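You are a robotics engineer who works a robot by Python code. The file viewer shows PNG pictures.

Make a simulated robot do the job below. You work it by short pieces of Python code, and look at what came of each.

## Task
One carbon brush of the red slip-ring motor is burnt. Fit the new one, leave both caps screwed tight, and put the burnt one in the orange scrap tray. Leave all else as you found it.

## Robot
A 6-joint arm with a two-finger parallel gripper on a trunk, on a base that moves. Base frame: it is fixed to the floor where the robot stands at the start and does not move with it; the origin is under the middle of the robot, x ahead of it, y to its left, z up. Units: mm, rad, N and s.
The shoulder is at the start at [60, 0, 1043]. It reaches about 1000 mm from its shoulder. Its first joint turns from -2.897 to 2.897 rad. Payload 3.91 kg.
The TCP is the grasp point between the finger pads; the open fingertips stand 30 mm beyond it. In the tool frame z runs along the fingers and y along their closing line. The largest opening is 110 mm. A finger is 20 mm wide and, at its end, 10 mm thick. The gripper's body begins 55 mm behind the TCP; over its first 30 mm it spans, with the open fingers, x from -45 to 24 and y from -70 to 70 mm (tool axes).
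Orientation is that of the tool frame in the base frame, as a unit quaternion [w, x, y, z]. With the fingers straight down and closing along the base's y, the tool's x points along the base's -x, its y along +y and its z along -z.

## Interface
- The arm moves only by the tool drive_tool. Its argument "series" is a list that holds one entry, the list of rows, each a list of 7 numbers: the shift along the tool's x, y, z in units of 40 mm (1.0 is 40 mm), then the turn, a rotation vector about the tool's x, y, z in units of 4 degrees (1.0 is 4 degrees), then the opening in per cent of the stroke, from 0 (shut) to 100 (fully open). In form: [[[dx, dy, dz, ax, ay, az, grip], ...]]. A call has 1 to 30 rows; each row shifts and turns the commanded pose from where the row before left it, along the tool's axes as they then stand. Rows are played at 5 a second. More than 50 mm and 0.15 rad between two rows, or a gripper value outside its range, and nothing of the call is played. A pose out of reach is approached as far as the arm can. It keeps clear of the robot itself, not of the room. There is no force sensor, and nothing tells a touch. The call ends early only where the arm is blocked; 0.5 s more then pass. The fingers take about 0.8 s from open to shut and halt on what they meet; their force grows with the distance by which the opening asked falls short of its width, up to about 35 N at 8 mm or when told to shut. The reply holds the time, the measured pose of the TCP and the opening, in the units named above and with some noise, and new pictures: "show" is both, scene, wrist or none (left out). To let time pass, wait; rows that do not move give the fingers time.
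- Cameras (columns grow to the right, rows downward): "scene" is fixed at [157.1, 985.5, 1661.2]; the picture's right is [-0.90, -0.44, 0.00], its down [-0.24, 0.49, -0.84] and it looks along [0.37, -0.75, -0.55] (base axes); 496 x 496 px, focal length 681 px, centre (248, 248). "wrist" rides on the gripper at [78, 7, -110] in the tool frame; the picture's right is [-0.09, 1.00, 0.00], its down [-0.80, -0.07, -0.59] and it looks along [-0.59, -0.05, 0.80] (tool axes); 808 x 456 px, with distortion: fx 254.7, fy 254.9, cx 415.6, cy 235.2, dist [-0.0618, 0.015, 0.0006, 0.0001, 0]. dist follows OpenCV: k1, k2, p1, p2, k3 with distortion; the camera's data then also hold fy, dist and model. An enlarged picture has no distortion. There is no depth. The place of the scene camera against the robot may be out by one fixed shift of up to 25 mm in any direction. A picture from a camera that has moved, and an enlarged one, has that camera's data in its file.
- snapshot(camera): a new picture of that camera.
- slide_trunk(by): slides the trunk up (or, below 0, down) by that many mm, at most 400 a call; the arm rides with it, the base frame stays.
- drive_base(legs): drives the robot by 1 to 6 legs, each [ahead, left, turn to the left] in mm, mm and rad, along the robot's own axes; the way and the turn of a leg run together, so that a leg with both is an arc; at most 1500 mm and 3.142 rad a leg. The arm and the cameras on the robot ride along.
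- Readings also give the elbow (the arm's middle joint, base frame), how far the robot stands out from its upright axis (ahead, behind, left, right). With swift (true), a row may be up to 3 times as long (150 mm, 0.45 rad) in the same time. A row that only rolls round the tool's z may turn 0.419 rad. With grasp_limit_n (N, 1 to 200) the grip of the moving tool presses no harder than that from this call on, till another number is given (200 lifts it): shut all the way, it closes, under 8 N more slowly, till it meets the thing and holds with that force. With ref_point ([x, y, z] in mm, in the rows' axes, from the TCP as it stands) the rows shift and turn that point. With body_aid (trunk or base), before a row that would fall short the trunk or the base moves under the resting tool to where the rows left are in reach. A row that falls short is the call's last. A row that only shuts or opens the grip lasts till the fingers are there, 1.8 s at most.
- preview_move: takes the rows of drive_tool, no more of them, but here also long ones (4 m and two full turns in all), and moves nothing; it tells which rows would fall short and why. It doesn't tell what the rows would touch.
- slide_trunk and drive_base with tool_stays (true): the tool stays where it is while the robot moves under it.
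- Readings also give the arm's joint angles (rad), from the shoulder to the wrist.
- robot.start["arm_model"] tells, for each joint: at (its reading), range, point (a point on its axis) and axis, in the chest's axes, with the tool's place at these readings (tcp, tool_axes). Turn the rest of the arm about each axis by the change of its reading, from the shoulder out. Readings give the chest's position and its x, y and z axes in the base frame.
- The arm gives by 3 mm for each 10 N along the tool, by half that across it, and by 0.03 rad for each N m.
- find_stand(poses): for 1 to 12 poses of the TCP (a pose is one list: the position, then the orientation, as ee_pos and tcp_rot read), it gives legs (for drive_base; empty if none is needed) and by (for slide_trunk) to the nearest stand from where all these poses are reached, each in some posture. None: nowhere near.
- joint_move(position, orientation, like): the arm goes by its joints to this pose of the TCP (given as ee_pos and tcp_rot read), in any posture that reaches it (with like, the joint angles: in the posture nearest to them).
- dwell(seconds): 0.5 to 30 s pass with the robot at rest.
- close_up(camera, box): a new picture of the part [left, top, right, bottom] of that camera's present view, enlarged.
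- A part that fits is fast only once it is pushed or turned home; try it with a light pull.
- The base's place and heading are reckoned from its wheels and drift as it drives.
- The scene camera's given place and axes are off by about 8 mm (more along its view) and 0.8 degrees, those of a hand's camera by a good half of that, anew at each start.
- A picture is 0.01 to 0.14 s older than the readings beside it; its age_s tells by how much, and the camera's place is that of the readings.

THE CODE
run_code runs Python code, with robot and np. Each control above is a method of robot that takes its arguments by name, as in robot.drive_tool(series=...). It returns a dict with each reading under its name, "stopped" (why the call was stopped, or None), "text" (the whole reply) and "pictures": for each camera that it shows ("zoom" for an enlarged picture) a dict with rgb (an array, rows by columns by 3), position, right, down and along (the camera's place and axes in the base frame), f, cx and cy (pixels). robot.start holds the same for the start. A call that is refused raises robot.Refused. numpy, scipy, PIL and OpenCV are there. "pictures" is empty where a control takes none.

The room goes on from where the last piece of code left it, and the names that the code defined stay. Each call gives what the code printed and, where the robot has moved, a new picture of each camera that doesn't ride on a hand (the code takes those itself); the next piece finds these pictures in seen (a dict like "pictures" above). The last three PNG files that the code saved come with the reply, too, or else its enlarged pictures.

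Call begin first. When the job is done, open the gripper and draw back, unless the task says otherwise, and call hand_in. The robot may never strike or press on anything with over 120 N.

Request:
begin()

```text
The code runs in /workdir/runs/start0.
time: 0.0
ee_pos: [370.4, -323.9, 1124.6]
tcp_rot: [0.001, -0.001, 1.0, 0.0]
gripper_width: 109.9
joint angles: [0.66, 0.36, 0.0, 1.445, 0.0, 1.335, -0.66]
elbow: [142.5, -66.5, 1462.1]
trunk travel left (down, up): [-458.0, 82.0]
robot x, y, heading: [-4.4, 0.2, -0.002]
stands out: [462.0, 280.0, 280.0, 394.0]
chest position: [0.8, -1.5, 1041.9]
chest axes: [[1.0, 0.0, -0.0005], [0.0, 1.0, 0.0009], [0.0005, -0.0009, 1.0]]
at 0 s; pictures: scene
```

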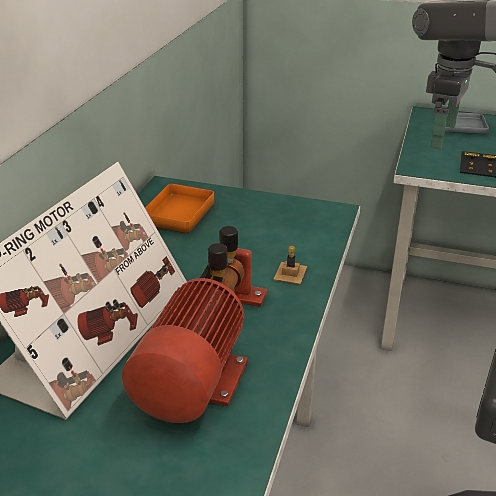

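```python
import json
from PIL import Image
s=robot.start
for k,v in s.items():
    if k=='pictures':
        for c,p in v.items():
            print(c,{kk:(vv if kk!='rgb' else vv.shape) for kk,vv in p.items()})
    else: print(k,v)
def sv(p,name,scale=1):
    im=Image.fromarray(np.asarray(p['rgb']).astype(np.uint8))
    if scale!=1: im=im.resize((int(im.width*scale),int(im.height*scale)),Image.LANCZOS)
    im.save(name)
r=robot.close_up(camera='scene',box=[0,150,200,430]); sv(r['pictures']['zoom'],'a.png',2)
print({k:(v if k!='rgb' else v.shape) for k,v in r['pictures']['zoom'].items()})
r=robot.close_up(camera='scene',box=[180,200,320,340]); sv(r['pictures']['zoom'],'b.png',2)
r=robot.snapshot(camera='wrist'); sv(r['pictures']['wrist'],'c.png')
print(r['text'])
print({k:(v if k!='rgb' else v.shape) for k,v in r['pictures']['wrist'].items()})
```

```text
stopped None
text time: 0.0
ee_pos: [370.4, -323.9, 1124.6]
tcp_rot: [0.001, -0.001, 1.0, 0.0]
gripper_width: 109.9
joint angles: [0.66, 0.36, 0.0, 1.445, 0.0, 1.335, -0.66]
elbow: [142.5, -66.5, 1462.1]
trunk travel left (down, up): [-458.0, 82.0]
robot x, y, heading: [-4.4, 0.2, -0.002]
stands out: [462.0, 280.0, 280.0, 394.0]
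chest position: [0.8, -1.5, 1041.9]
chest axes: [[1.0, 0.0, -0.0005], [0.0, 1.0, 0.0009], [0.0005, -0.0009, 1.0]]
time 0.0
ee_pos [370.4, -323.9, 1124.6]
tcp_rot [0.001, -0.001, 1.0, 0.0]
gripper_width 109.9
joint angles [0.66, 0.36, 0.0, 1.445, 0.0, 1.335, -0.66]
elbow [142.5, -66.5, 1462.1]
trunk travel left (down, up) [-458.0, 82.0]
robot x, y, heading [-4.4, 0.2, -0.002]
stands out [462.0, 280.0, 280.0, 394.0]
chest position [0.8, -1.5, 1041.9]
chest axes [[1.0, 0.0, -0.0005], [0.0, 1.0, 0.0009], [0.0005, -0.0009, 1.0]]
scene {'position': array([ 157.1,  985.5, 1661.2]), 'right': array([-0.8956, -0.4448,  0.    ]), 'down': array([-0.2443,  0.492 , -0.8356]), 'along': array([ 0.3717, -0.7484, -0.5493]), 'f': 681.4, 'cx': 248.0, 'cy': 248.0, 'age_s': 0.073, 'rgb': (496, 496, 3)}
wrist {'position': array([ 293.6, -316.7, 1235.2]), 'right': array([ 8.780e-02,  9.961e-01, -7.000e-04]), 'down': array([ 0.802 , -0.0703,  0.5932]), 'along': array([ 0.5909, -0.0527, -0.805 ]), 'f': 254.7, 'cx': 415.6, 'cy': 235.2, 'fy': 254.9, 'dist': array([-0.0618,  0.015 ,  0.0006,  0.0001,  0.    ]), 'model': 'radial', 'age_s': 0.07, 'rgb': (456, 808, 3)}
arm_model {'at': [0.66043, 0.36006, 0.0, 1.44583, 0.0, 1.3357, -0.66043], 'range': [[-2.86234, 2.86234], [-1.46608, 2.05949], [0.0, 0.0], [0.03491, 2.6529], [-2.86234, 2.86234], [-2.00713, 2.00713], [-3.00197, 3.00197]], 'point': [[59.6, 0.8, -179.9], [59.5, 0.9, 0.1], [95.3, -26.9, 120.9], [142.0, -63.0, 420.3], [221.3, -124.6, 344.9], [369.4, -322.1, 288.1], [369.4, -322.2, 218.1]], 'axis': [[0.0005, -0.0009, -1.0], [0.6135, 0.7897, -0.0004], [0.0, 0.0, 0.0], [0.6135, 0.7897, -0.0004], [0.7681, -0.5968, -0.2321], [0.6135, 0.7897, -0.0004], [0.0005, -0.0009, -1.0]], 'slides': [False, False, False, False, False, False, False], 'tcp': [369.5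, -322.3, 83.1], 'tool_axes': [[-1.0, 0.0, -0.0005], [0.0, 1.0, -0.0009], [0.0005, -0.0009, -1.0]]}
{'position': array([ 157.1,  985.5, 1661.2]), 'right': array([-0.8956, -0.4448,  0.    ]), 'down': array([-0.2443,  0.492 , -0.8356]), 'along': array([ 0.3717, -0.7484, -0.5493]), 'f': 1207.0, 'cx': 439.3, 'cy': 173.6, 'age_s': 0.073, 'rgb': (496, 496, 3)}
taken
{'position': array([ 293.6, -316.7, 1235.2]), 'right': array([ 8.780e-02,  9.961e-01, -7.000e-04]), 'down': array([ 0.802 , -0.0703,  0.5932]), 'along': array([ 0.5909, -0.0527, -0.805 ]), 'f': 254.7, 'cx': 415.6, 'cy': 235.2, 'fy': 254.9, 'dist': array([-0.0618,  0.015 ,  0.0006,  0.0001,  0.    ]), 'model': 'radial', 'age_s': 0.07, 'rgb': (456, 808, 3)}
at 0 s; pictures: a.png, b.png, c.png
```

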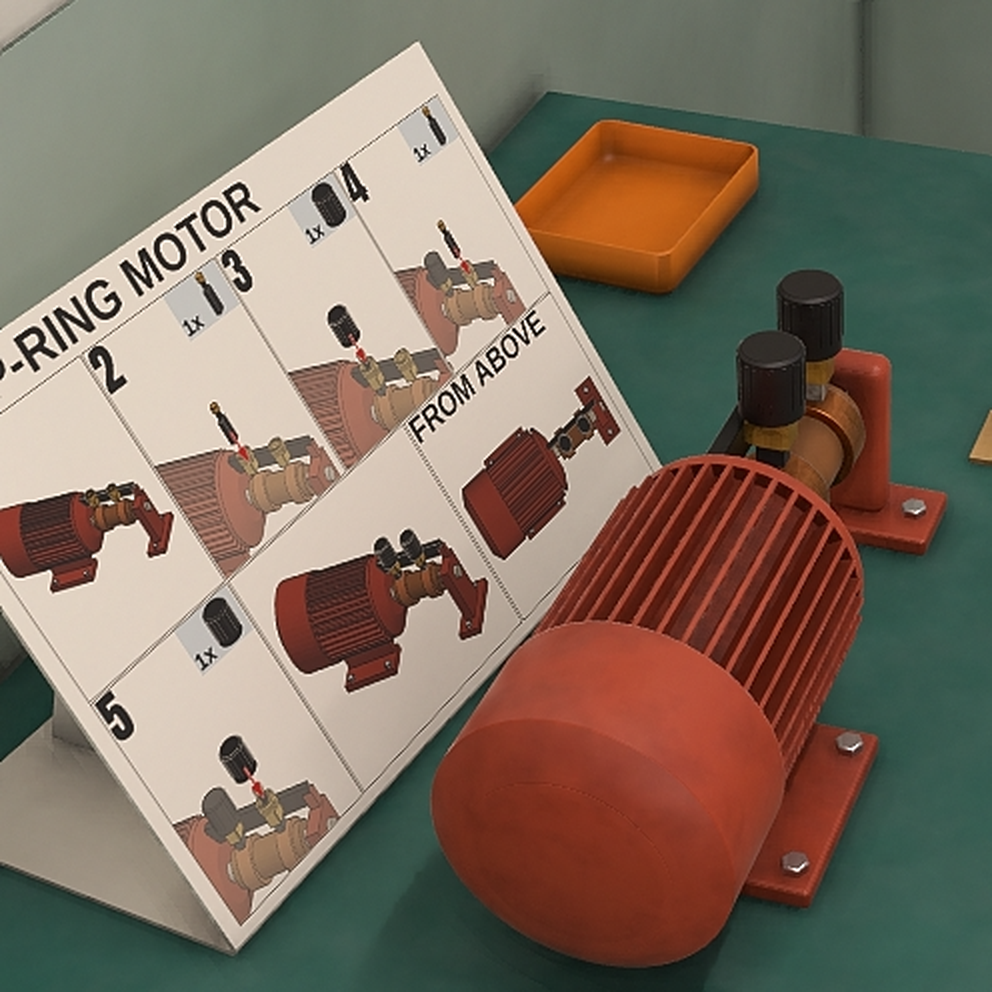

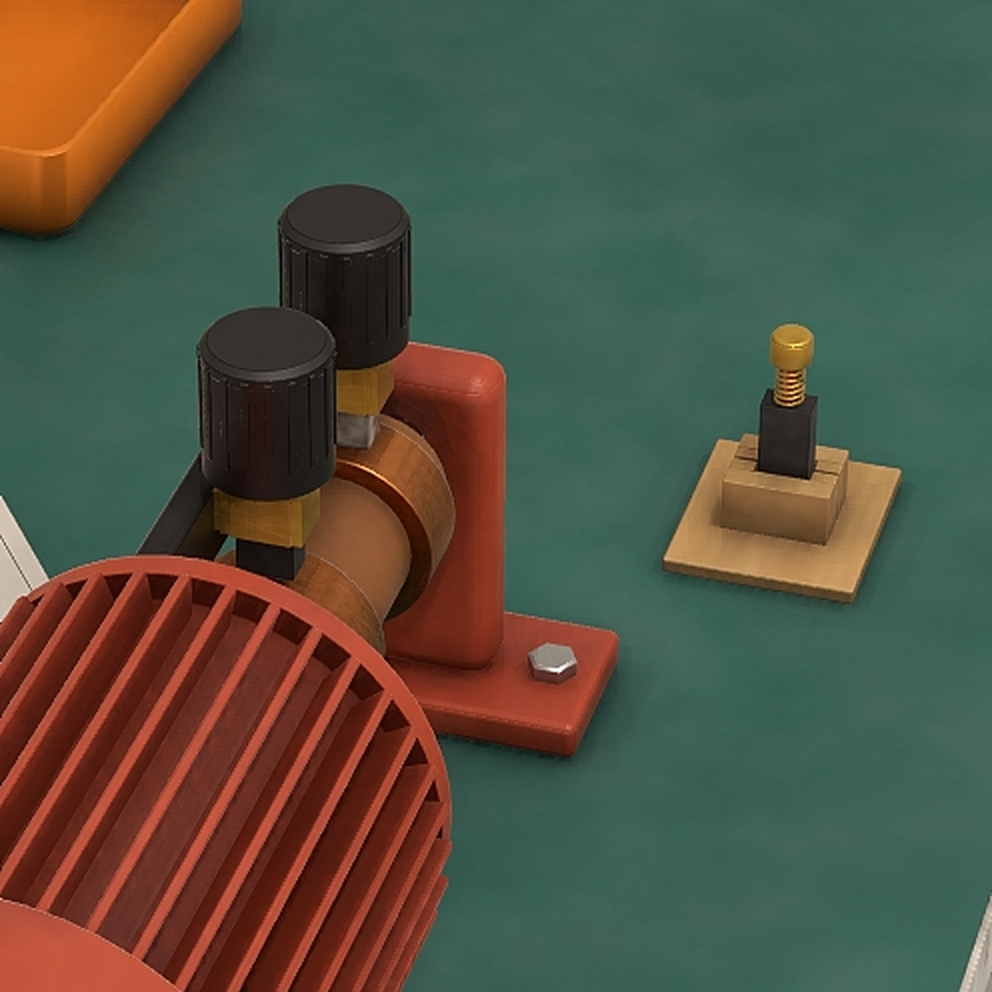

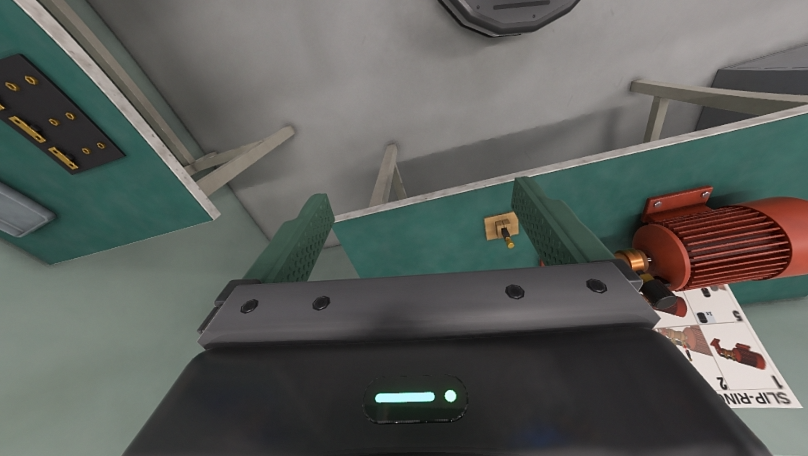

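```python
r=robot.close_up(camera='scene',box=[195,220,275,300]); sv(r['pictures']['zoom'],'a.png',2)
r=robot.close_up(camera='scene',box=[40,165,160,285]); sv(r['pictures']['zoom'],'b.png',2)
r=robot.close_up(camera='scene',box=[0,260,150,410]); sv(r['pictures']['zoom'],'c.png',2)
```

```text
at 0 s; pictures: a.png, b.png, c.png
```

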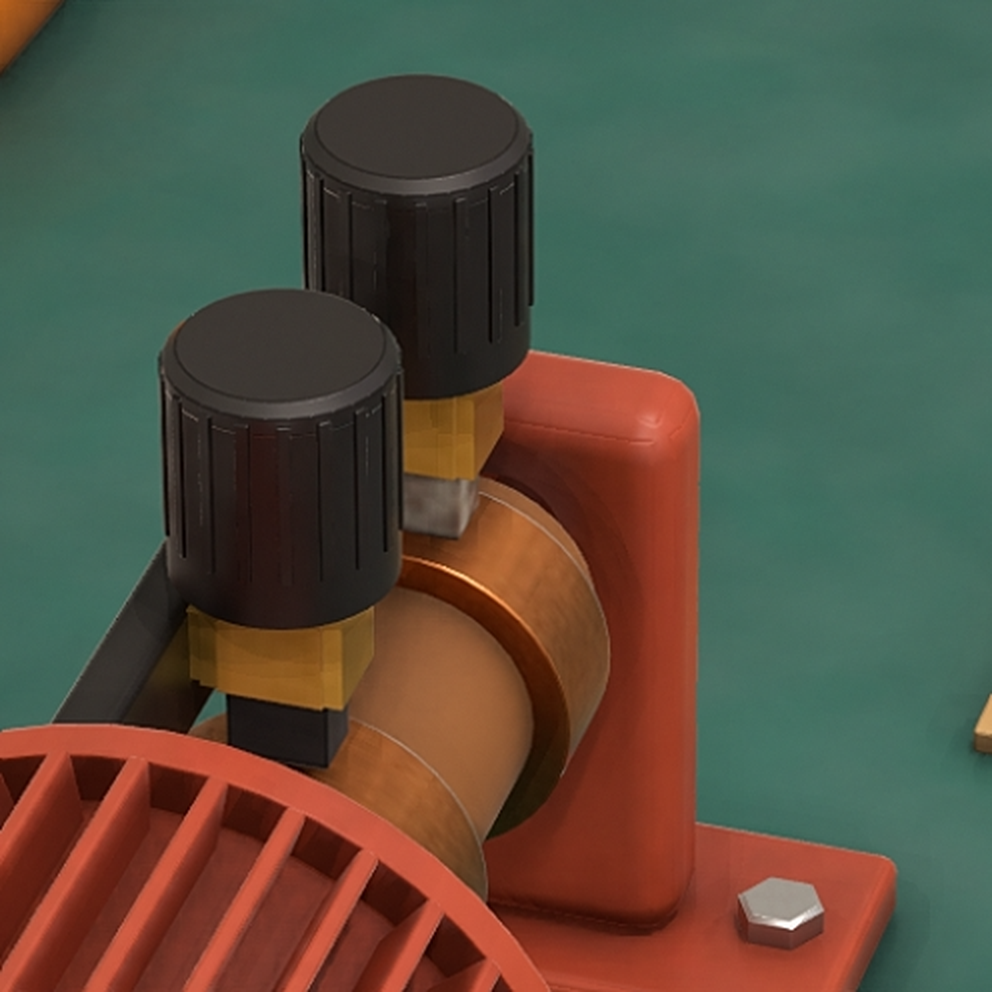

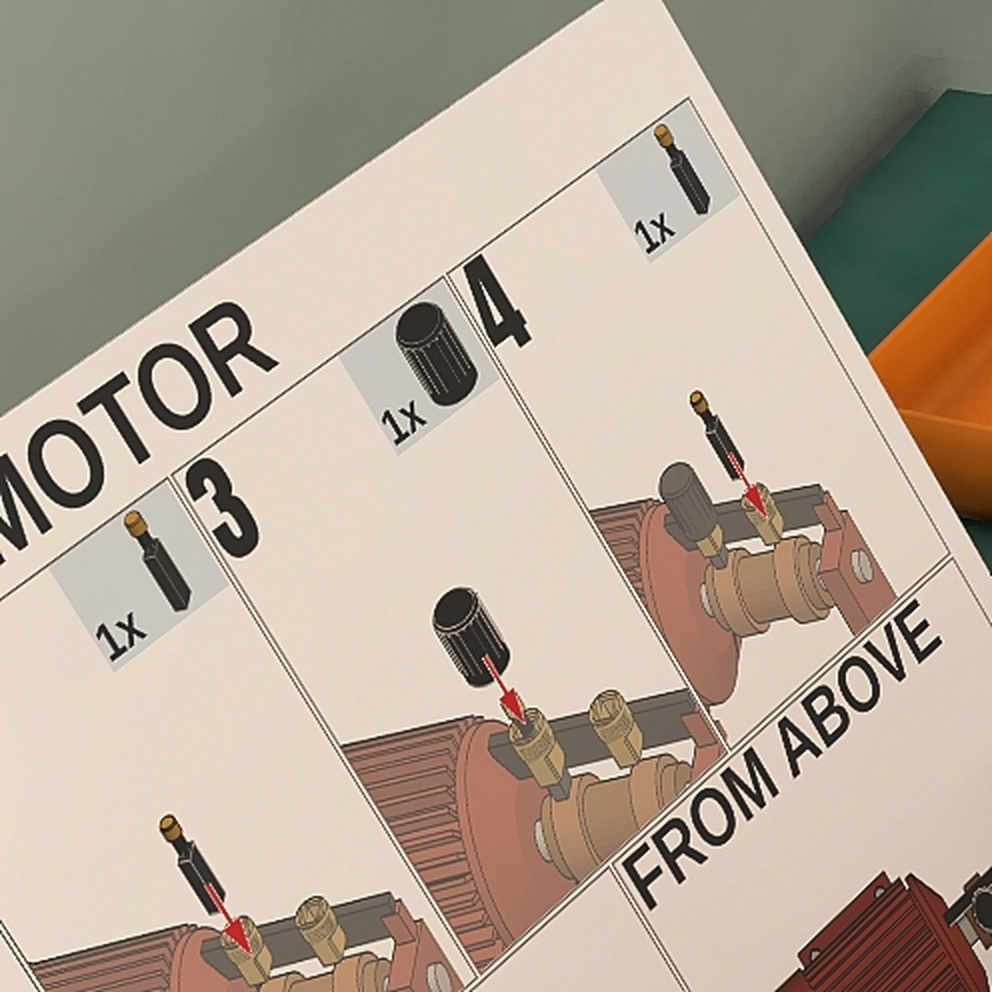

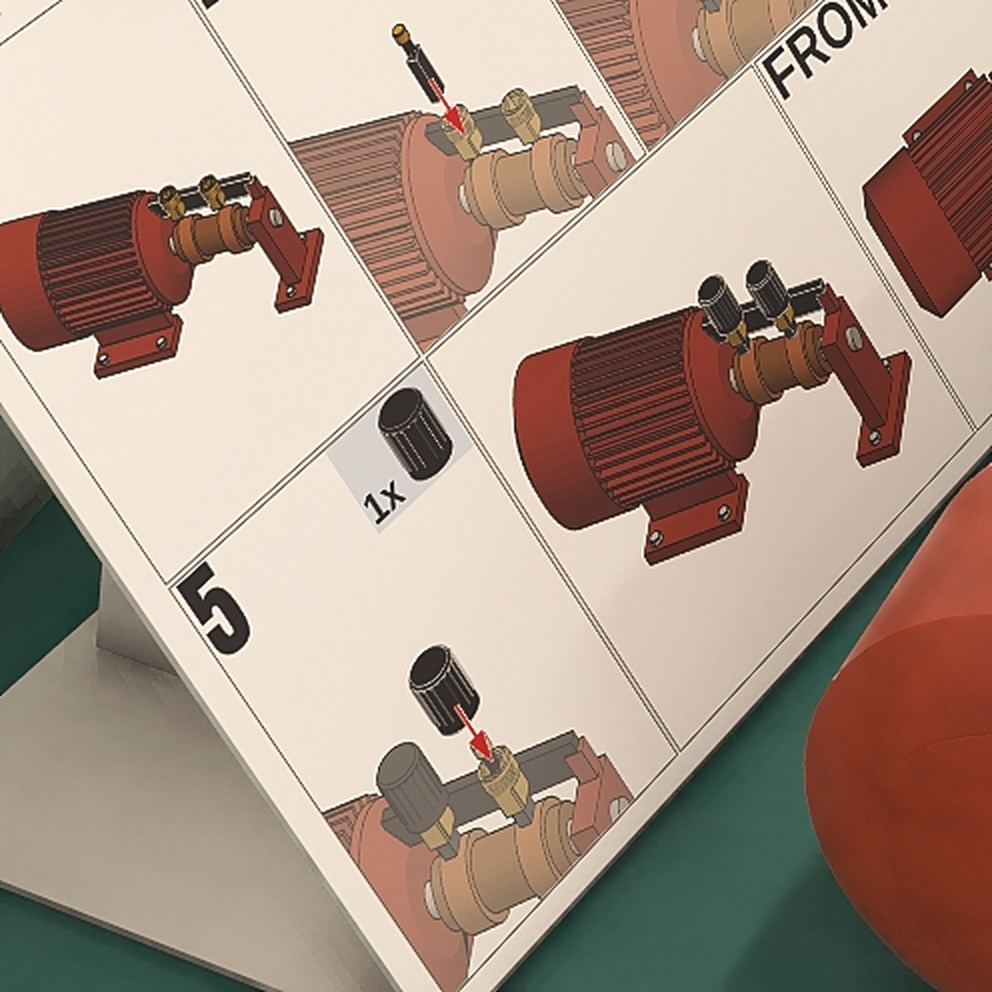

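```python
import cv2
from scipy.spatial.transform import Rotation as Rot
np.set_printoptions(precision=3,suppress=True,linewidth=150)
def camR(p): 
    R=np.array([p['right'],p['down'],p['along']],float).T
    U,_,Vt=np.linalg.svd(R); return U@Vt
def ray(p,u,v):
    if p.get('dist') is not None:
        K=np.array([[p['f'],0,p['cx']],[0,p.get('fy',p['f']),p['cy']],[0,0,1]])
        xy=cv2.undistortPointsIter(np.array([[[u,v]]],float),K,np.array(p['dist'],float),None,None,(3,50,1e-9))[0,0]
    else: xy=np.array([(u-p['cx'])/p['f'],(v-p['cy'])/p.get('fy',p['f'])])
    d=camR(p)@np.array([xy[0],xy[1],1]); return np.array(p['position'],float),d/np.linalg.norm(d)
def proj(p,X):
    X=np.atleast_2d(np.array(X,float)); c=(X-np.array(p['position']))@camR(p)
    K=np.array([[p['f'],0,p['cx']],[0,p.get('fy',p['f']),p['cy']],[0,0,1]])
    d=np.array(p['dist'],float) if p.get('dist') is not None else np.zeros(5)
    return cv2.projectPoints(c,np.zeros(3),np.zeros(3),K,d)[0][:,0]
def tri(rays):
    A=np.zeros((3,3));b=np.zeros(3)
    for o,d in rays:
        M=np.eye(3)-np.outer(d,d);A+=M;b+=M@o
    X=np.linalg.solve(A,b)
    return X,[float(np.linalg.norm((np.eye(3)-np.outer(d,d))@(X-o))) for o,d in rays]
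def atz(r,z):
    o,d=r; return o+d*(z-o[2])/d[2]
S0=robot.start['pictures']['scene']; W0=robot.start['pictures']['wrist']
print('new brush head',tri([ray(S0,291.7,248.5),ray(W0,511,245)]))
print('table corner',tri([ray(S0,360,206),ray(W0,335,222)]))
print('near cap',tri([ray(S0,217.6,248.5),ray(W0,668,302)]))
for n,(u,v) in dict(tc=(360,206),te=(265,495),tray=(180,208),b1=(66,417),b2=(186,283),tb=(155,176),tray1=(170,185),tray2=(214,192),tray3=(188,222)).items(): print(n,atz(ray(S0,u,v),800))
r=robot.close_up(camera='wrist',box=[440,150,808,420]); sv(r['pictures']['zoom'],'a.png',1.3)
print({k:(v if k!='rgb' else v.shape) for k,v in r['pictures']['zoom'].items()})
```

```text
new brush head (array([ 618.469, -158.433,  849.913]), [1.7460629028500567, 1.7460629028500465])
table corner (array([ 577.743, -515.543,  782.88 ]), [1.8277363916435034, 1.8277363916435263])
near cap (array([666.688,  79.899, 974.275]), [3.615954982610025, 3.615954982609848])
tc [ 571.504 -488.155  800.   ]
te [420.637 398.217 800.   ]
tray [ 975.537 -276.182  800.   ]
b1 [783.538 407.724 800.   ]
b2 [797.86  -7.19 800.  ]
tb [1128.023 -396.256  800.   ]
tray1 [1063.465 -369.957  800.   ]
tray2 [ 939.152 -388.152  800.   ]
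tray3 [ 922.524 -226.185  800.   ]
{'position': array([ 293.6, -316.7, 1235.2]), 'right': array([ 0.088,  0.996, -0.001]), 'down': array([ 0.802, -0.07 ,  0.593]), 'along': array([ 0.591, -0.053, -0.805]), 'f': 405.8, 'cx': 95.7, 'cy': 144.3, 'age_s': 0.07, 'rgb': (455, 808, 3)}
at 0 s; pictures: a.png
```

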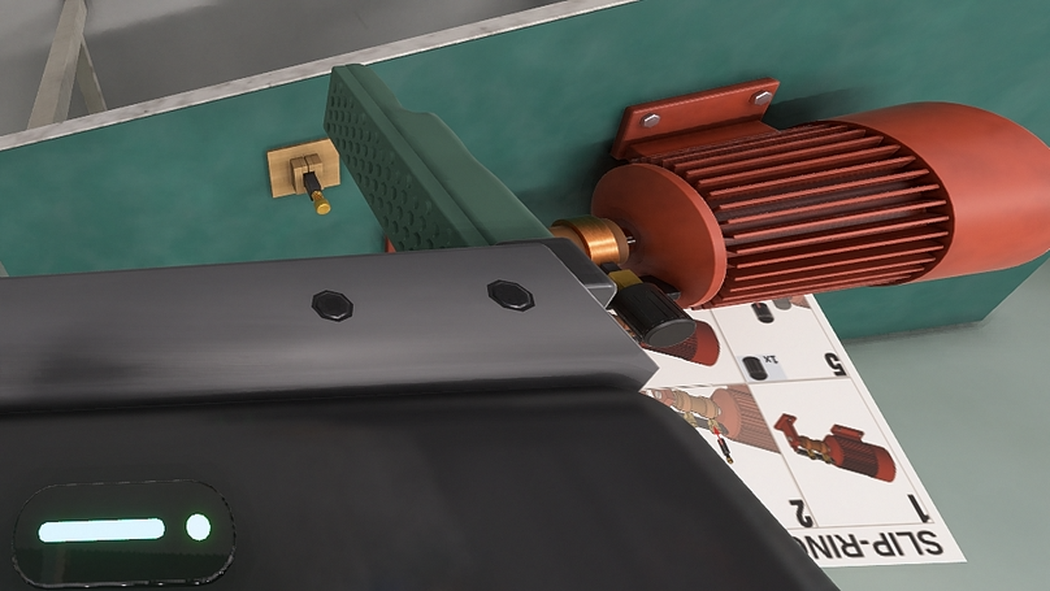

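```python
def q2R(q): return Rot.from_quat([q[1],q[2],q[3],q[0]]).as_matrix()
def R2q(R):
    q=Rot.from_matrix(R).as_quat(); return [float(q[3]),float(q[0]),float(q[1]),float(q[2])]
RD=np.diag([-1.,1,-1])
def Rz(deg): return Rot.from_euler('z',deg,degrees=True).as_matrix()
def Rdown(yaw,tilt=0): return Rz(yaw)@Rot.from_euler('y',-tilt,degrees=True).as_matrix()@RD   # tilt>0: fingers point forward
ST={'last':robot.start,'grip':100.}
def pose(r=None):
    r=r or ST['last']; return np.array(r['ee_pos'],float),q2R(r['tcp_rot'])
def yawof(R): return np.degrees(np.arctan2(-R[1,0],-R[0,0]))
def brief(r):
    p,R=pose(r); print('t',r['time'],'p',p,'yaw %.2f'%yawof(R),'z',R[:,2],'w',r['gripper_width'],'j',r['joint angles'],'stopped',r['stopped'])
def mkrows(p0,R0,p1,R1,grip,step=30,astep=6):
    rv=Rot.from_matrix(R0.T@R1).as_rotvec()
    n=int(max(1,np.ceil(np.linalg.norm(p1-p0)/step-1e-6),np.ceil(np.degrees(np.linalg.norm(rv))/astep-1e-6)))
    rows=[]
    for i in range(n):
        Ri=R0@Rot.from_rotvec(rv*i/n).as_matrix()
        d=Ri.T@(p1-p0)/n
        rows.append([float(x) for x in list(d/40)+list(np.degrees(rv)/n/4)+[grip]])
    return rows
def play(rows,**kw):
    for i in range(0,len(rows),30):
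        r=robot.drive_tool(series=[rows[i:i+30]],**kw); ST['last']=r
        if r['stopped']: print('STOPPED',r['stopped']); break
    return r
ST['cp'],ST['cR']=pose()
def go(p=None,R=None,grip=None,step=30,astep=6,fresh=False,quiet=False,**kw):
    if fresh: ST['cp'],ST['cR']=pose()
    if grip is not None: ST['grip']=grip
    p=ST['cp'] if p is None else np.array(p,float); R=ST['cR'] if R is None else R
    r=play(mkrows(ST['cp'],ST['cR'],p,R,ST['grip'],step,astep),**kw)
    ST['cp'],ST['cR']=p.copy(),R.copy()
    if r['stopped']: ST['cp'],ST['cR']=pose(r)
    if not quiet: brief(r)
    return r
PICS={}
def snap(name):
    r=robot.snapshot(camera='wrist'); p=r['pictures']['wrist']; p=dict(p); p['tp'],p['tR']=pose(); PICS[name]=p; return p
def zoom(name,box,cam='wrist'):
    r=robot.close_up(camera=cam,box=[int(b) for b in box]); p=dict(r['pictures']['zoom']); p['tp'],p['tR']=pose(); PICS[name]=p; return p
r=go([600,20,1110],Rdown(10))
print(r['text'])
sv(snap('v1'),'a.png',1.5)
```

```text
t 3.9 p [ 601.8   20.6 1107.7] yaw 9.87 z [ 0.  0. -1.] w 109.9 j [-0.159, 0.574, 0.0, 1.183, 0.0, 1.382, -0.014] stopped None
time: 3.9
ee_pos: [601.8, 20.6, 1107.7]
tcp_rot: [0.0, -0.086, 0.996, 0.0]
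gripper_width: 109.9
joint angles: [-0.159, 0.574, 0.0, 1.183, 0.0, 1.382, -0.014]
elbow: [246.3, 27.0, 1429.7]
joints allow a turn about the tool's z of: [2.967, -2.967]
trunk travel left (down, up): [-458.0, 82.0]
robot x, y, heading: [-4.4, 0.2, -0.002]
stands out: [648.0, 280.0, 280.0, 280.0]
chest position: [1.5, -0.7, 1042.9]
chest axes: [[1.0, 0.0, -0.0012], [0.0, 1.0, -0.0002], [0.0012, 0.0002, 1.0]]
at 4 s; pictures: scene, a.png
```

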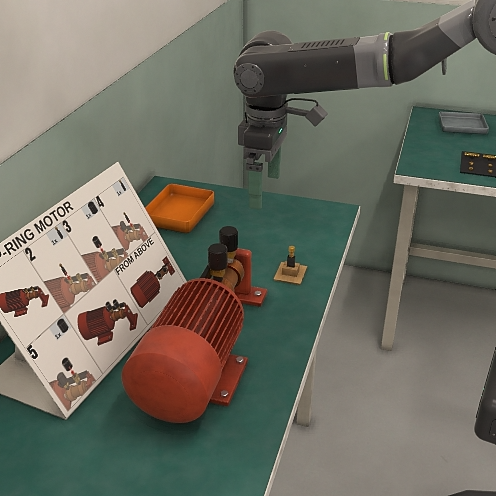

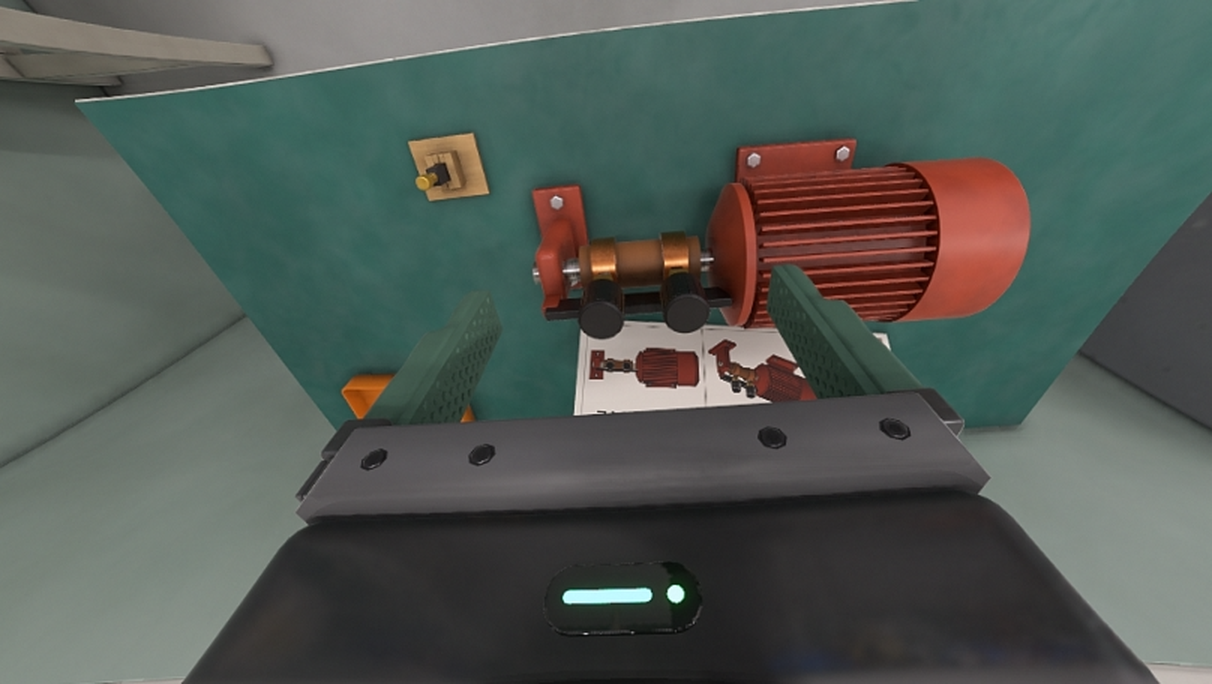

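```python
V=PICS['v1']
print('brush head',tri([ray(S0,291.7,248.5),ray(V,423/1.5,183/1.5),ray(W0,511,245)]))
print('near cap',tri([ray(S0,217.6,248.5),ray(V,687/1.5,313/1.5)]))
print('far cap',tri([ray(S0,228.6,230.3),ray(V,601/1.5,318/1.5)]))
for n,(u,v) in dict(tray1=(170,184.5),tray2=(214.5,191),tray3=(188,222)).items(): print(n,atz(ray(S0,u,v),810))
print(atz(ray(V,344/1.5,388/1.5),810))
for P,R in [([985,-310,850],Rdown(0)),([985,-310,850],Rdown(-18,30)),([985,-310,850],Rdown(-18,45))]:
    print(robot.find_stand(poses=[P+R2q(R),[670,20,950]+R2q(Rdown(10)),[618,-158,830]+R2q(Rdown(10))])['text'])
```

```text
brush head (array([ 617.985, -160.113,  850.81 ]), [2.2850499572860903, 2.662929077118043, 2.458609166460023])
near cap (array([669.124,  74.388, 971.781]), [3.0931923215796027, 3.093192321579914])
far cap (array([679.563,  10.276, 972.132]), [3.6686401887917985, 3.668640188791751])
tray1 [1054.429 -356.612  810.   ]
tray2 [ 931.518 -377.536  810.   ]
tray3 [ 913.636 -212.116  810.   ]
[ 925.12  -365.033  810.   ]
legs: [[300.0, -225.0, 0.0]]
by: 0.0
legs: [[225.0, -75.0, 0.0]]
by: 0.0
legs: [[225.0, 0.0, 0.0]]
by: 0.0
at 4 s; pictures: scene
```

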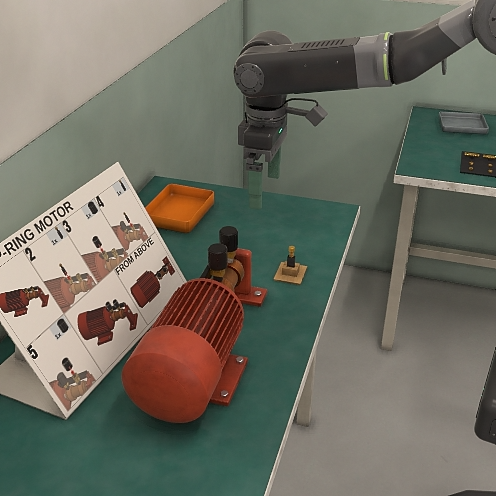

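```python
go([570,5,1040],Rdown(10,15))
go([580,5,960],Rdown(10,20))
p=snap('v2'); sv(p,'a.png',1.3)
c=proj(p,[675,42,915])[0]; print(c)
sv(zoom('z2',[c[0]-140,c[1]-80,c[0]+140,c[1]+80]),'b.png',1.5)
```

```text
t 5.1 p [ 569.1    3.4 1038.3] yaw 9.94 z [ 0.251  0.046 -0.967] w 109.9 j [-0.129, 0.48, 0.0, 1.562, 0.017, 0.841, -0.052] stopped None
t 6.1 p [580.1   3.8 960.9] yaw 9.87 z [ 0.329  0.06  -0.942] w 109.9 j [-0.124, 0.604, 0.0, 1.662, 0.038, 0.532, -0.079] stopped None
[445.719 248.979]
at 6 s; pictures: scene, a.png, b.png
```

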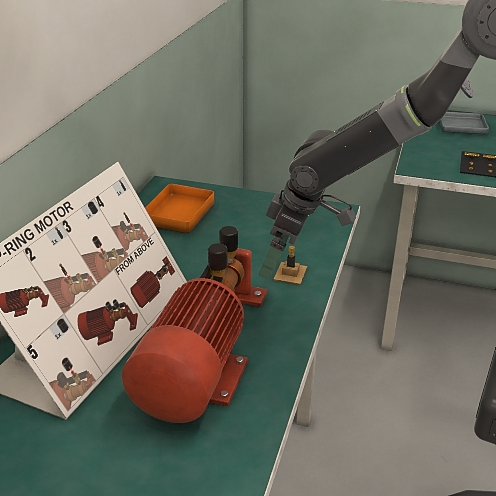

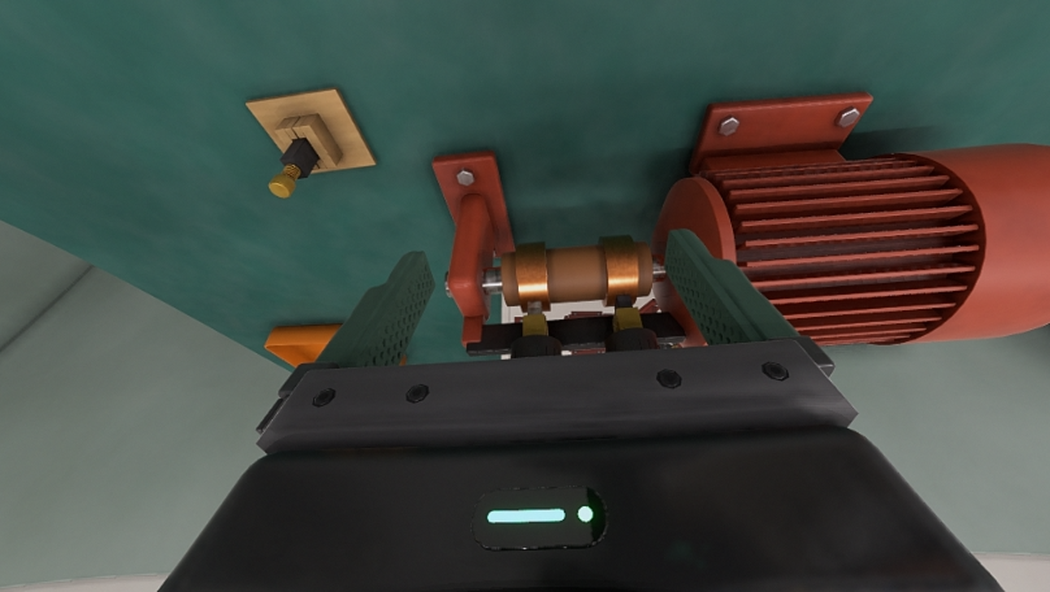

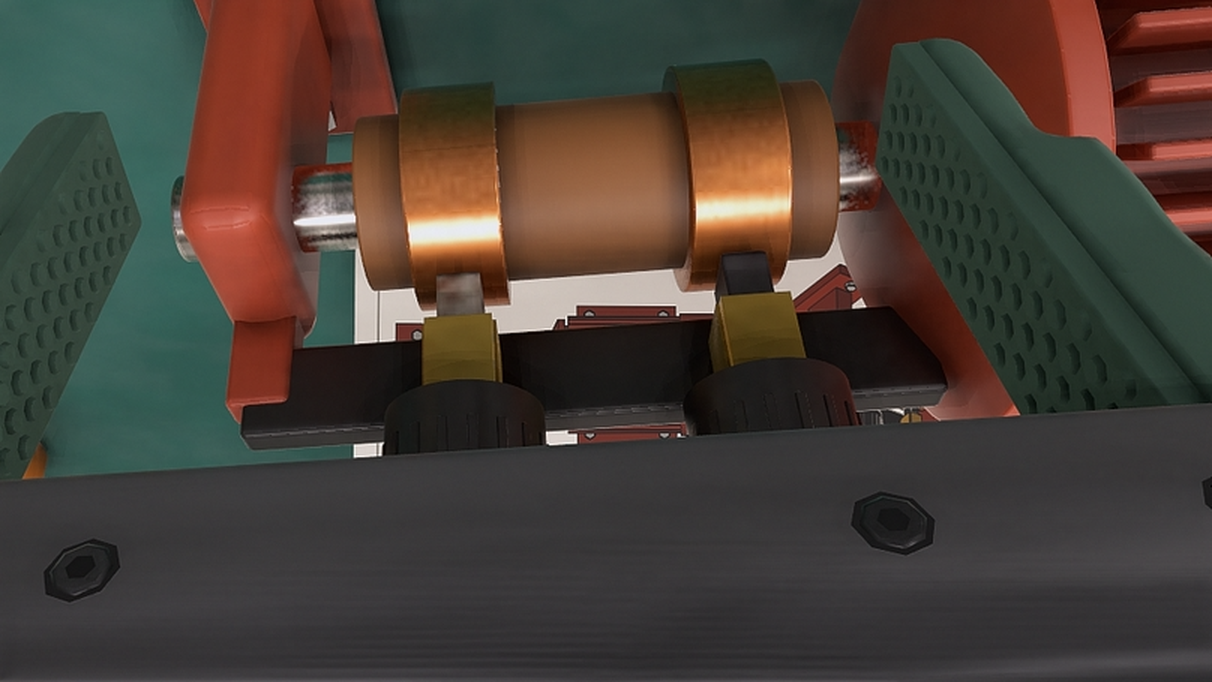

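```python
V1,V2=PICS['v1'],PICS['v2']
FE={}
for n,a,b in [('b0',(557,202),(465,177)),('b1',(754,159),(730,126)),('b2',(843,153),(849,117)),('head',(423,183),(282,186)),('wood',(445,167),(312,130))]:
    X,e=tri([ray(V1,a[0]/1.5,a[1]/1.5),ray(V2,b[0]/1.3,b[1]/1.3)]); FE[n]=X; print(n,X,e)
FE['capF']=np.array([679.5,10.3,972]);FE['capN']=np.array([669,74.4,972])
CAL=[]
def calview(names=('b0','b1','b2','head','capF','capN')):
    robot_r=robot.dwell(seconds=0.5); ST['last']=robot_r
    i=len(CAL); p=snap('cal%d'%i); d={'full':p}
    for n in names:
        if (FE[n]-p['position'])@p['along']<30: continue
        c=proj(p,FE[n])[0]
        if 70<c[0]<738 and 40<c[1]<262:
            d[n]=zoom('tmp',[c[0]-67,c[1]-38,c[0]+68,c[1]+38])
    CAL.append(d); return d
d=calview()
go([590,5,1040],Rdown(10,10)); d=calview()
ims=[]
for d in CAL:
    for n in ('b0','b1','b2','head','capF','capN'):
        ims.append(np.asarray(d[n]['rgb'])[28:428,204:604] if n in d else np.zeros((400,400,3),np.uint8))
def mosaic(ims,nc,name,scale=1):
    h,w=ims[0].shape[:2]; nr=-(-len(ims)//nc); M=np.zeros((nr*h,nc*w,3),np.uint8)
    for i,im in enumerate(ims): M[i//nc*h:i//nc*h+im.shape[0],i%nc*w:i%nc*w+im.shape[1]]=im
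    sv({'rgb':M},name,scale)
mosaic(ims,6,'a.png',0.6)
for d in CAL:
    for n,p in d.items(): print(n,p['position'],p['along'],p['f'],p['rgb'].shape)
```

```text
b0 [642.08  -48.35  794.044] [0.46181521380665924, 0.46181521380667473]
b1 [580.347 151.218 798.096] [0.07424481085135194, 0.07424481085127307]
b2 [565.167 241.342 796.148] [0.04500968465763572, 0.0450096846573363]
head [ 620.037 -166.64   843.008] [0.176328254344613, 0.1763282543447039]
wood [ 620.249 -173.539  769.566] [0.6474393696667652, 0.6474393696668707]
t 7.7 p [ 589.     2.4 1038.9] yaw 9.88 z [ 0.165  0.032 -0.986] w 109.9 j [-0.124, 0.552, 0.0, 1.438, 0.012, 0.983, -0.054] stopped None
full [ 471.    -9.  1038.1] [ 0.825  0.093 -0.558] 254.7 (456, 808, 3)
b0 [ 471.    -9.  1038.1] [ 0.825  0.093 -0.558] 1446.4 (455, 808, 3)
b1 [ 471.    -9.  1038.1] [ 0.825  0.093 -0.558] 1363.4 (455, 808, 3)
b2 [ 471.    -9.  1038.1] [ 0.825  0.093 -0.558] 1367.7 (455, 808, 3)
head [ 471.    -9.  1038.1] [ 0.825  0.093 -0.558] 1375.4 (455, 808, 3)
full [ 496.1   -6.  1133.8] [ 0.717  0.074 -0.693] 254.7 (456, 808, 3)
b0 [ 496.1   -6.  1133.8] [ 0.717  0.074 -0.693] 1444.8 (455, 808, 3)
b1 [ 496.1   -6.  1133.8] [ 0.717  0.074 -0.693] 1370.6 (455, 808, 3)
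b2 [ 496.1   -6.  1133.8] [ 0.717  0.074 -0.693] 1350.8 (455, 808, 3)
head [ 496.1   -6.  1133.8] [ 0.717  0.074 -0.693] 1379.3 (455, 808, 3)
capF [ 496.1   -6.  1133.8] [ 0.717  0.074 -0.693] 1514.7 (455, 808, 3)
capN [ 496.1   -6.  1133.8] [ 0.717  0.074 -0.693] 1499.0 (455, 808, 3)
at 8 s; pictures: scene, a.png
```

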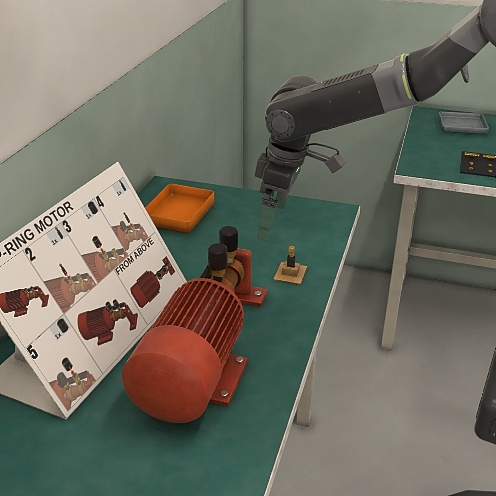

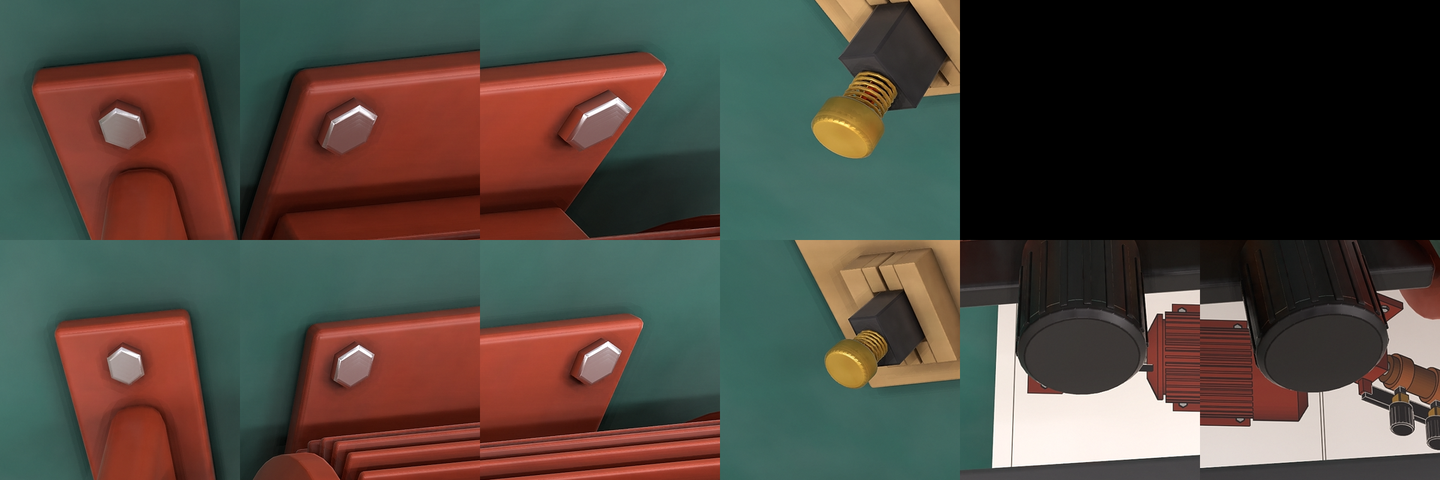

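```python
for P,R in [([600,60,1050],Rdown(50,0)),([600,110,1050],Rdown(90,0)),([590,40,1050],Rdown(135,0)),([620,-60,1040],Rdown(70,5)),([640,0,1040],Rdown(10,0)),([640,-30,1050],Rdown(-35,0)),([600,20,1060],Rdown(-80,0)),([590,30,1060],Rdown(-120,0)),([600,40,1080],Rdown(-40,-15)),([640,40,1120],Rdown(10,-15))]:
    r=go(P,R)
    if r['stopped']: break
    d=calview(); print(list(d))
ims=[]
for d in CAL:
    for n in ('b0','b1','b2','head','capF','capN'):
        ims.append(np.asarray(d[n]['rgb'])[28:428,204:604] if n in d else np.zeros((400,400,3),np.uint8))
mosaic(ims,12,'a.png',0.35)
```

```text
t 10.0 p [ 599.5   61.2 1048.4] yaw 50.31 z [-0.004  0.    -1.   ] w 109.9 j [-0.23, 0.634, 0.0, 1.265, 0.002, 1.246, -0.646] stopped None
['full', 'b0', 'b1', 'b2', 'capF', 'capN']
t 12.4 p [ 600.1  110.7 1049.6] yaw 90.16 z [-0.006 -0.006 -1.   ] w 109.9 j [-0.319, 0.651, 0.0, 1.236, -0.002, 1.26, -1.253] stopped None
['full', 'b1', 'b2', 'capN']
t 14.8 p [ 590.5   39.8 1049.4] yaw 134.97 z [-0.006  0.    -1.   ] w 109.9 j [-0.195, 0.611, 0.0, 1.304, 0.002, 1.232, -2.161] stopped None
['full', 'b1', 'b2', 'capF', 'capN']
t 18.0 p [ 620.4  -60.1 1038.7] yaw 69.86 z [ 0.027  0.08  -0.996] w 109.9 j [0.021, 0.675, 0.0, 1.213, 0.086, 1.229, -1.269] stopped None
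['full', 'b0', 'b1', 'b2', 'capF']
t 21.0 p [ 640.5   -0.1 1040. ] yaw 9.98 z [-0.004  0.002 -1.   ] w 109.9 j [-0.112, 0.723, 0.0, 1.145, 0.002, 1.276, -0.061] stopped None
['full', 'b0', 'b1', 'b2', 'head', 'capF', 'capN']
t 23.6 p [ 640.6  -29.5 1050.5] yaw -35.28 z [-0.001  0.003 -1.   ] w 109.9 j [-0.059, 0.712, 0.0, 1.133, 0.0, 1.297, 0.675] stopped None
['full', 'b0', 'head', 'capF', 'capN']
t 26.0 p [ 598.7   18.  1059.9] yaw -80.18 z [ 0.003  0.    -1.   ] w 109.9 j [-0.157, 0.613, 0.0, 1.269, 0.0, 1.255, 1.555] stopped None
['full', 'b0', 'head', 'capF', 'capN']
t 28.2 p [ 590.    29.6 1057.8] yaw -120.00 z [-0.005  0.001 -1.   ] w 109.9 j [-0.178, 0.599, 0.0, 1.293, 0.002, 1.253, 2.271] stopped None
['full', 'b0', 'head', 'capF', 'capN']
t 31.8 p [ 600.2   40.5 1078.5] yaw -39.88 z [-0.2    0.165 -0.966] w 109.9 j [-0.122, 0.688, 0.0, 1.073, 0.187, 1.566, 0.798] stopped None
['full', 'b0', 'b1', 'b2', 'capN']
t 34.6 p [ 641.2   40.  1117.2] yaw 9.84 z [-0.263 -0.046 -0.964] w 109.9 j [-0.182, 0.796, 0.0, 0.808, 0.002, 1.806, 0.007] stopped None
['full', 'b0', 'b1', 'b2', 'head', 'capF', 'capN']
at 35 s; pictures: scene, a.png
```

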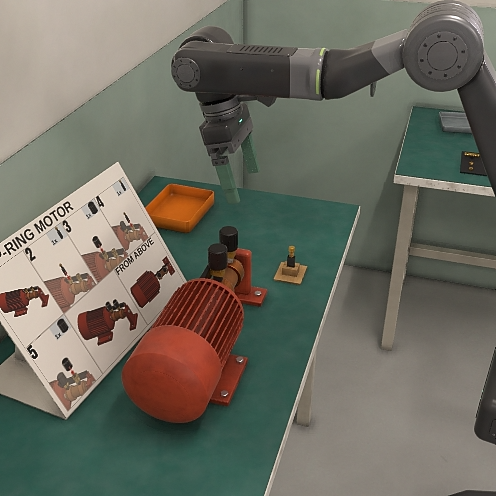

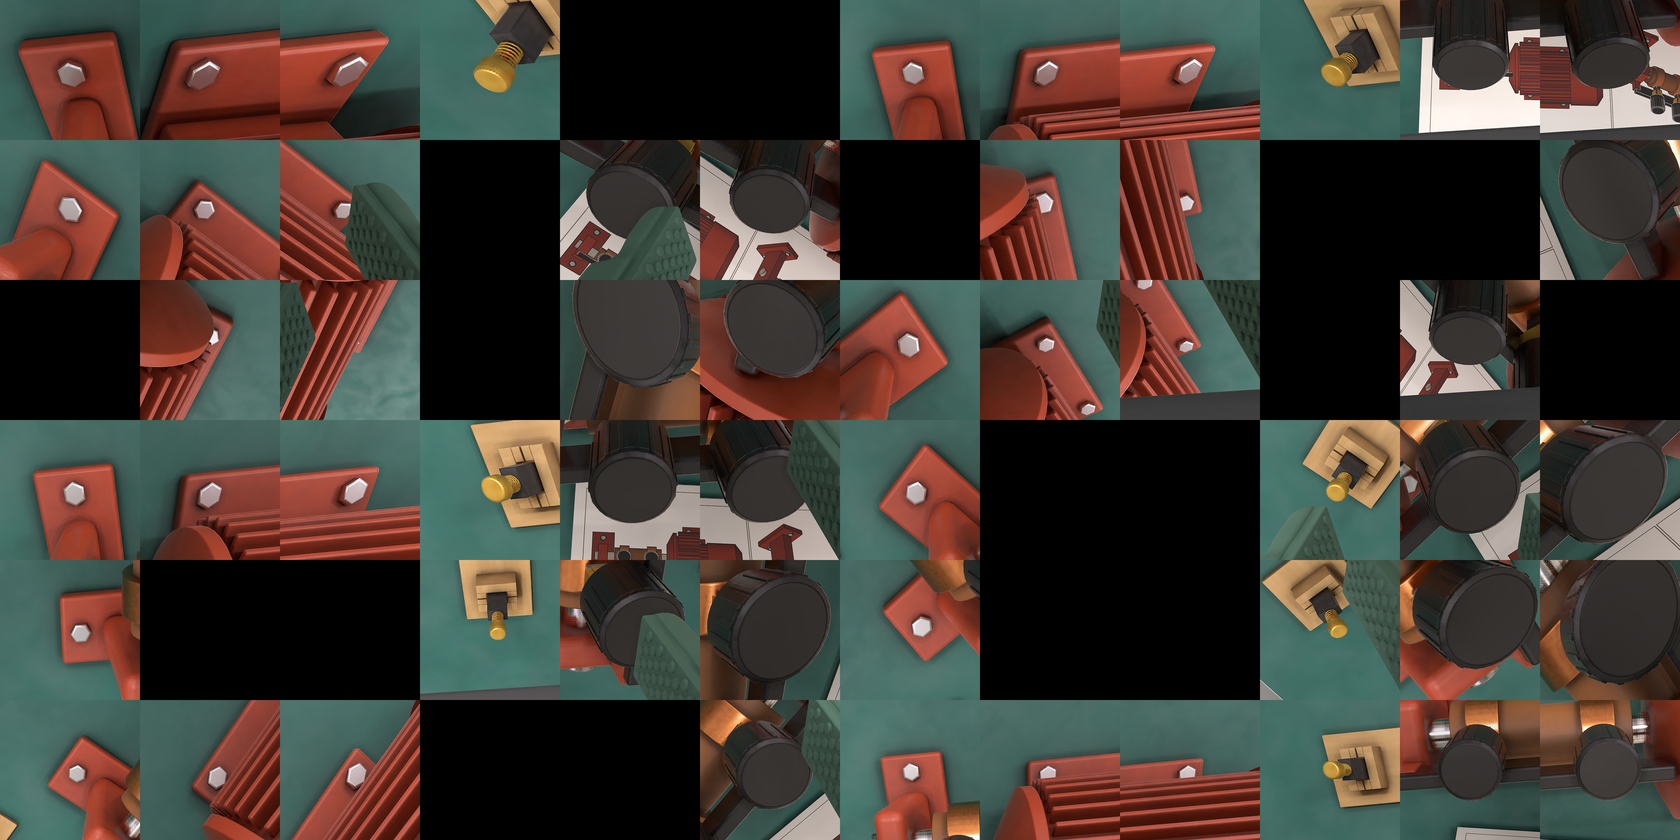

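```python
from scipy import ndimage as ndi
from scipy.optimize import least_squares, minimize
def bolt(p):
    im=np.asarray(p['rgb']).astype(float); 
    m=(im[...,2]>0.68*im[...,0])&(im[...,0]>0.92*im[...,1])&(im[...,0]>85)
    m=ndi.binary_fill_holes(ndi.binary_closing(ndi.binary_opening(m,iterations=1),iterations=2))
    L,n=ndi.label(m); best=None
    for i in range(1,n+1):
        ys,xs=np.nonzero(L==i)
        if len(xs)<600: continue
        d=np.hypot(xs.mean()-404,ys.mean()-228)
        if d<70 and (best is None or d<best[0]): best=(d,xs.mean(),ys.mean(),len(xs))
    return None if best is None else np.array(best[1:3])
def rectify(p,c,half=30,res=0.1,z=None,yaw=0):
    n=int(2*half/res); g=(np.arange(n)-(n-1)/2)*res
    A,B=np.meshgrid(g,-g); Rr=Rz(yaw)
    P=np.array(c,float)+A.reshape(-1,1)*Rr[:,0]+B.reshape(-1,1)*Rr[:,1]
    cc=(P-np.array(p['position']))@camR(p); u=cc[:,0]/cc[:,2]*p['f']+p['cx']; v=cc[:,1]/cc[:,2]*p.get('fy',p['f'])+p['cy']
    return cv2.remap(np.asarray(p['rgb']).astype(np.uint8),u.reshape(n,n).astype(np.float32),v.reshape(n,n).astype(np.float32),cv2.INTER_CUBIC)
def capfit(p,c):
    im=rectify(p,c,30,0.1); g=cv2.GaussianBlur(im.astype(np.float32).mean(2),(0,0),1.5)
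    dk=np.clip(cv2.GaussianBlur(g,(0,0),5)-g,-3,3)
    best=None
    for r in np.arange(135,175,2):
        k=np.zeros((361,361),np.float32); cv2.circle(k,(180,180),int(r),1,2); k/=k.sum()
        s=cv2.matchTemplate(dk,k,cv2.TM_CCORR); _,mx,_,loc=cv2.minMaxLoc(s)
        if best is None or mx>best[0]: best=(mx,loc[0]+180,loc[1]+180,r)
    t=np.linspace(0,2*np.pi,360,endpoint=False)
    f=lambda x:-ndi.map_coordinates(dk,[x[1]+x[2]*np.sin(t),x[0]+x[2]*np.cos(t)],order=1).mean()
    x=minimize(f,np.array(best[1:],float),method='Nelder-Mead',options=dict(initial_simplex=np.array(best[1:],float)+np.vstack([np.zeros(3),np.eye(3)]))).x
    X=np.array(c)+np.array([(x[0]-299.5)*.1,-(x[1]-299.5)*.1,0])
    im=im.copy(); im=np.clip(im.astype(float)*2,0,255).astype(np.uint8)
    for a in t[::15]: cv2.circle(im,(int(round(x[0]+x[2]*np.cos(a))),int(round(x[1]+x[2]*np.sin(a)))),2,(255,0,0),-1)
    return X,x[2]*.1,-f(x),im
OBS=[];ims=[]
bad={(2,'b2'),(3,'b1'),(3,'b2'),(4,'b1'),(4,'b2'),(10,'b2')}
for i,d in enumerate(CAL):
    for n in ('b0','b1','b2'):
        if n in d and (i,n) not in bad:
            uv=bolt(d[n])
            if uv is not None: OBS.append((i,n,d[n],uv))
    for n in ('capF','capN'):
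        if n in d:
            X,r,s,im=capfit(d[n],FE[n]); print(i,n,X,'%.2f %.2f'%(r,s)); ims.append(im)
            OBS.append((i,n,d[n],proj(d[n],X)[0]))
mosaic(ims,6,'a.png',0.45)
```

```text
1 capF [677.633  10.905 972.   ] 15.23 3.00
1 capN [666.338  74.795 972.   ] 15.23 2.98
2 capF [678.216   7.365 972.   ] 15.10 2.24
2 capN [667.01   71.567 972.   ] 15.32 3.00
3 capN [669.382  68.241 972.   ] 15.49 3.00
4 capF [684.145   3.068 972.   ] 15.47 2.30
4 capN [672.649  66.954 972.   ] 15.43 3.00
5 capF [678.121   4.879 972.   ] 15.28 2.95
6 capF [679.05  11.15 972.  ] 15.50 3.00
6 capN [667.9    75.708 972.   ] 15.50 2.11
7 capF [682.381  12.207 972.   ] 15.49 3.00
7 capN [671.082  76.963 972.   ] 15.55 3.00
8 capF [685.992  10.499 972.   ] 15.50 1.97
8 capN [674.769  74.846 972.   ] 15.55 3.00
9 capF [687.541   9.247 972.   ] 15.52 3.00
9 capN [676.092  73.667 972.   ] 15.51 3.00
10 capN [672.83   76.125 972.   ] 15.58 2.57
11 capF [679.39    9.657 972.   ] 15.53 2.99
11 capN [668.182  74.184 972.   ] 15.60 3.00
at 35 s; pictures: a.png
```

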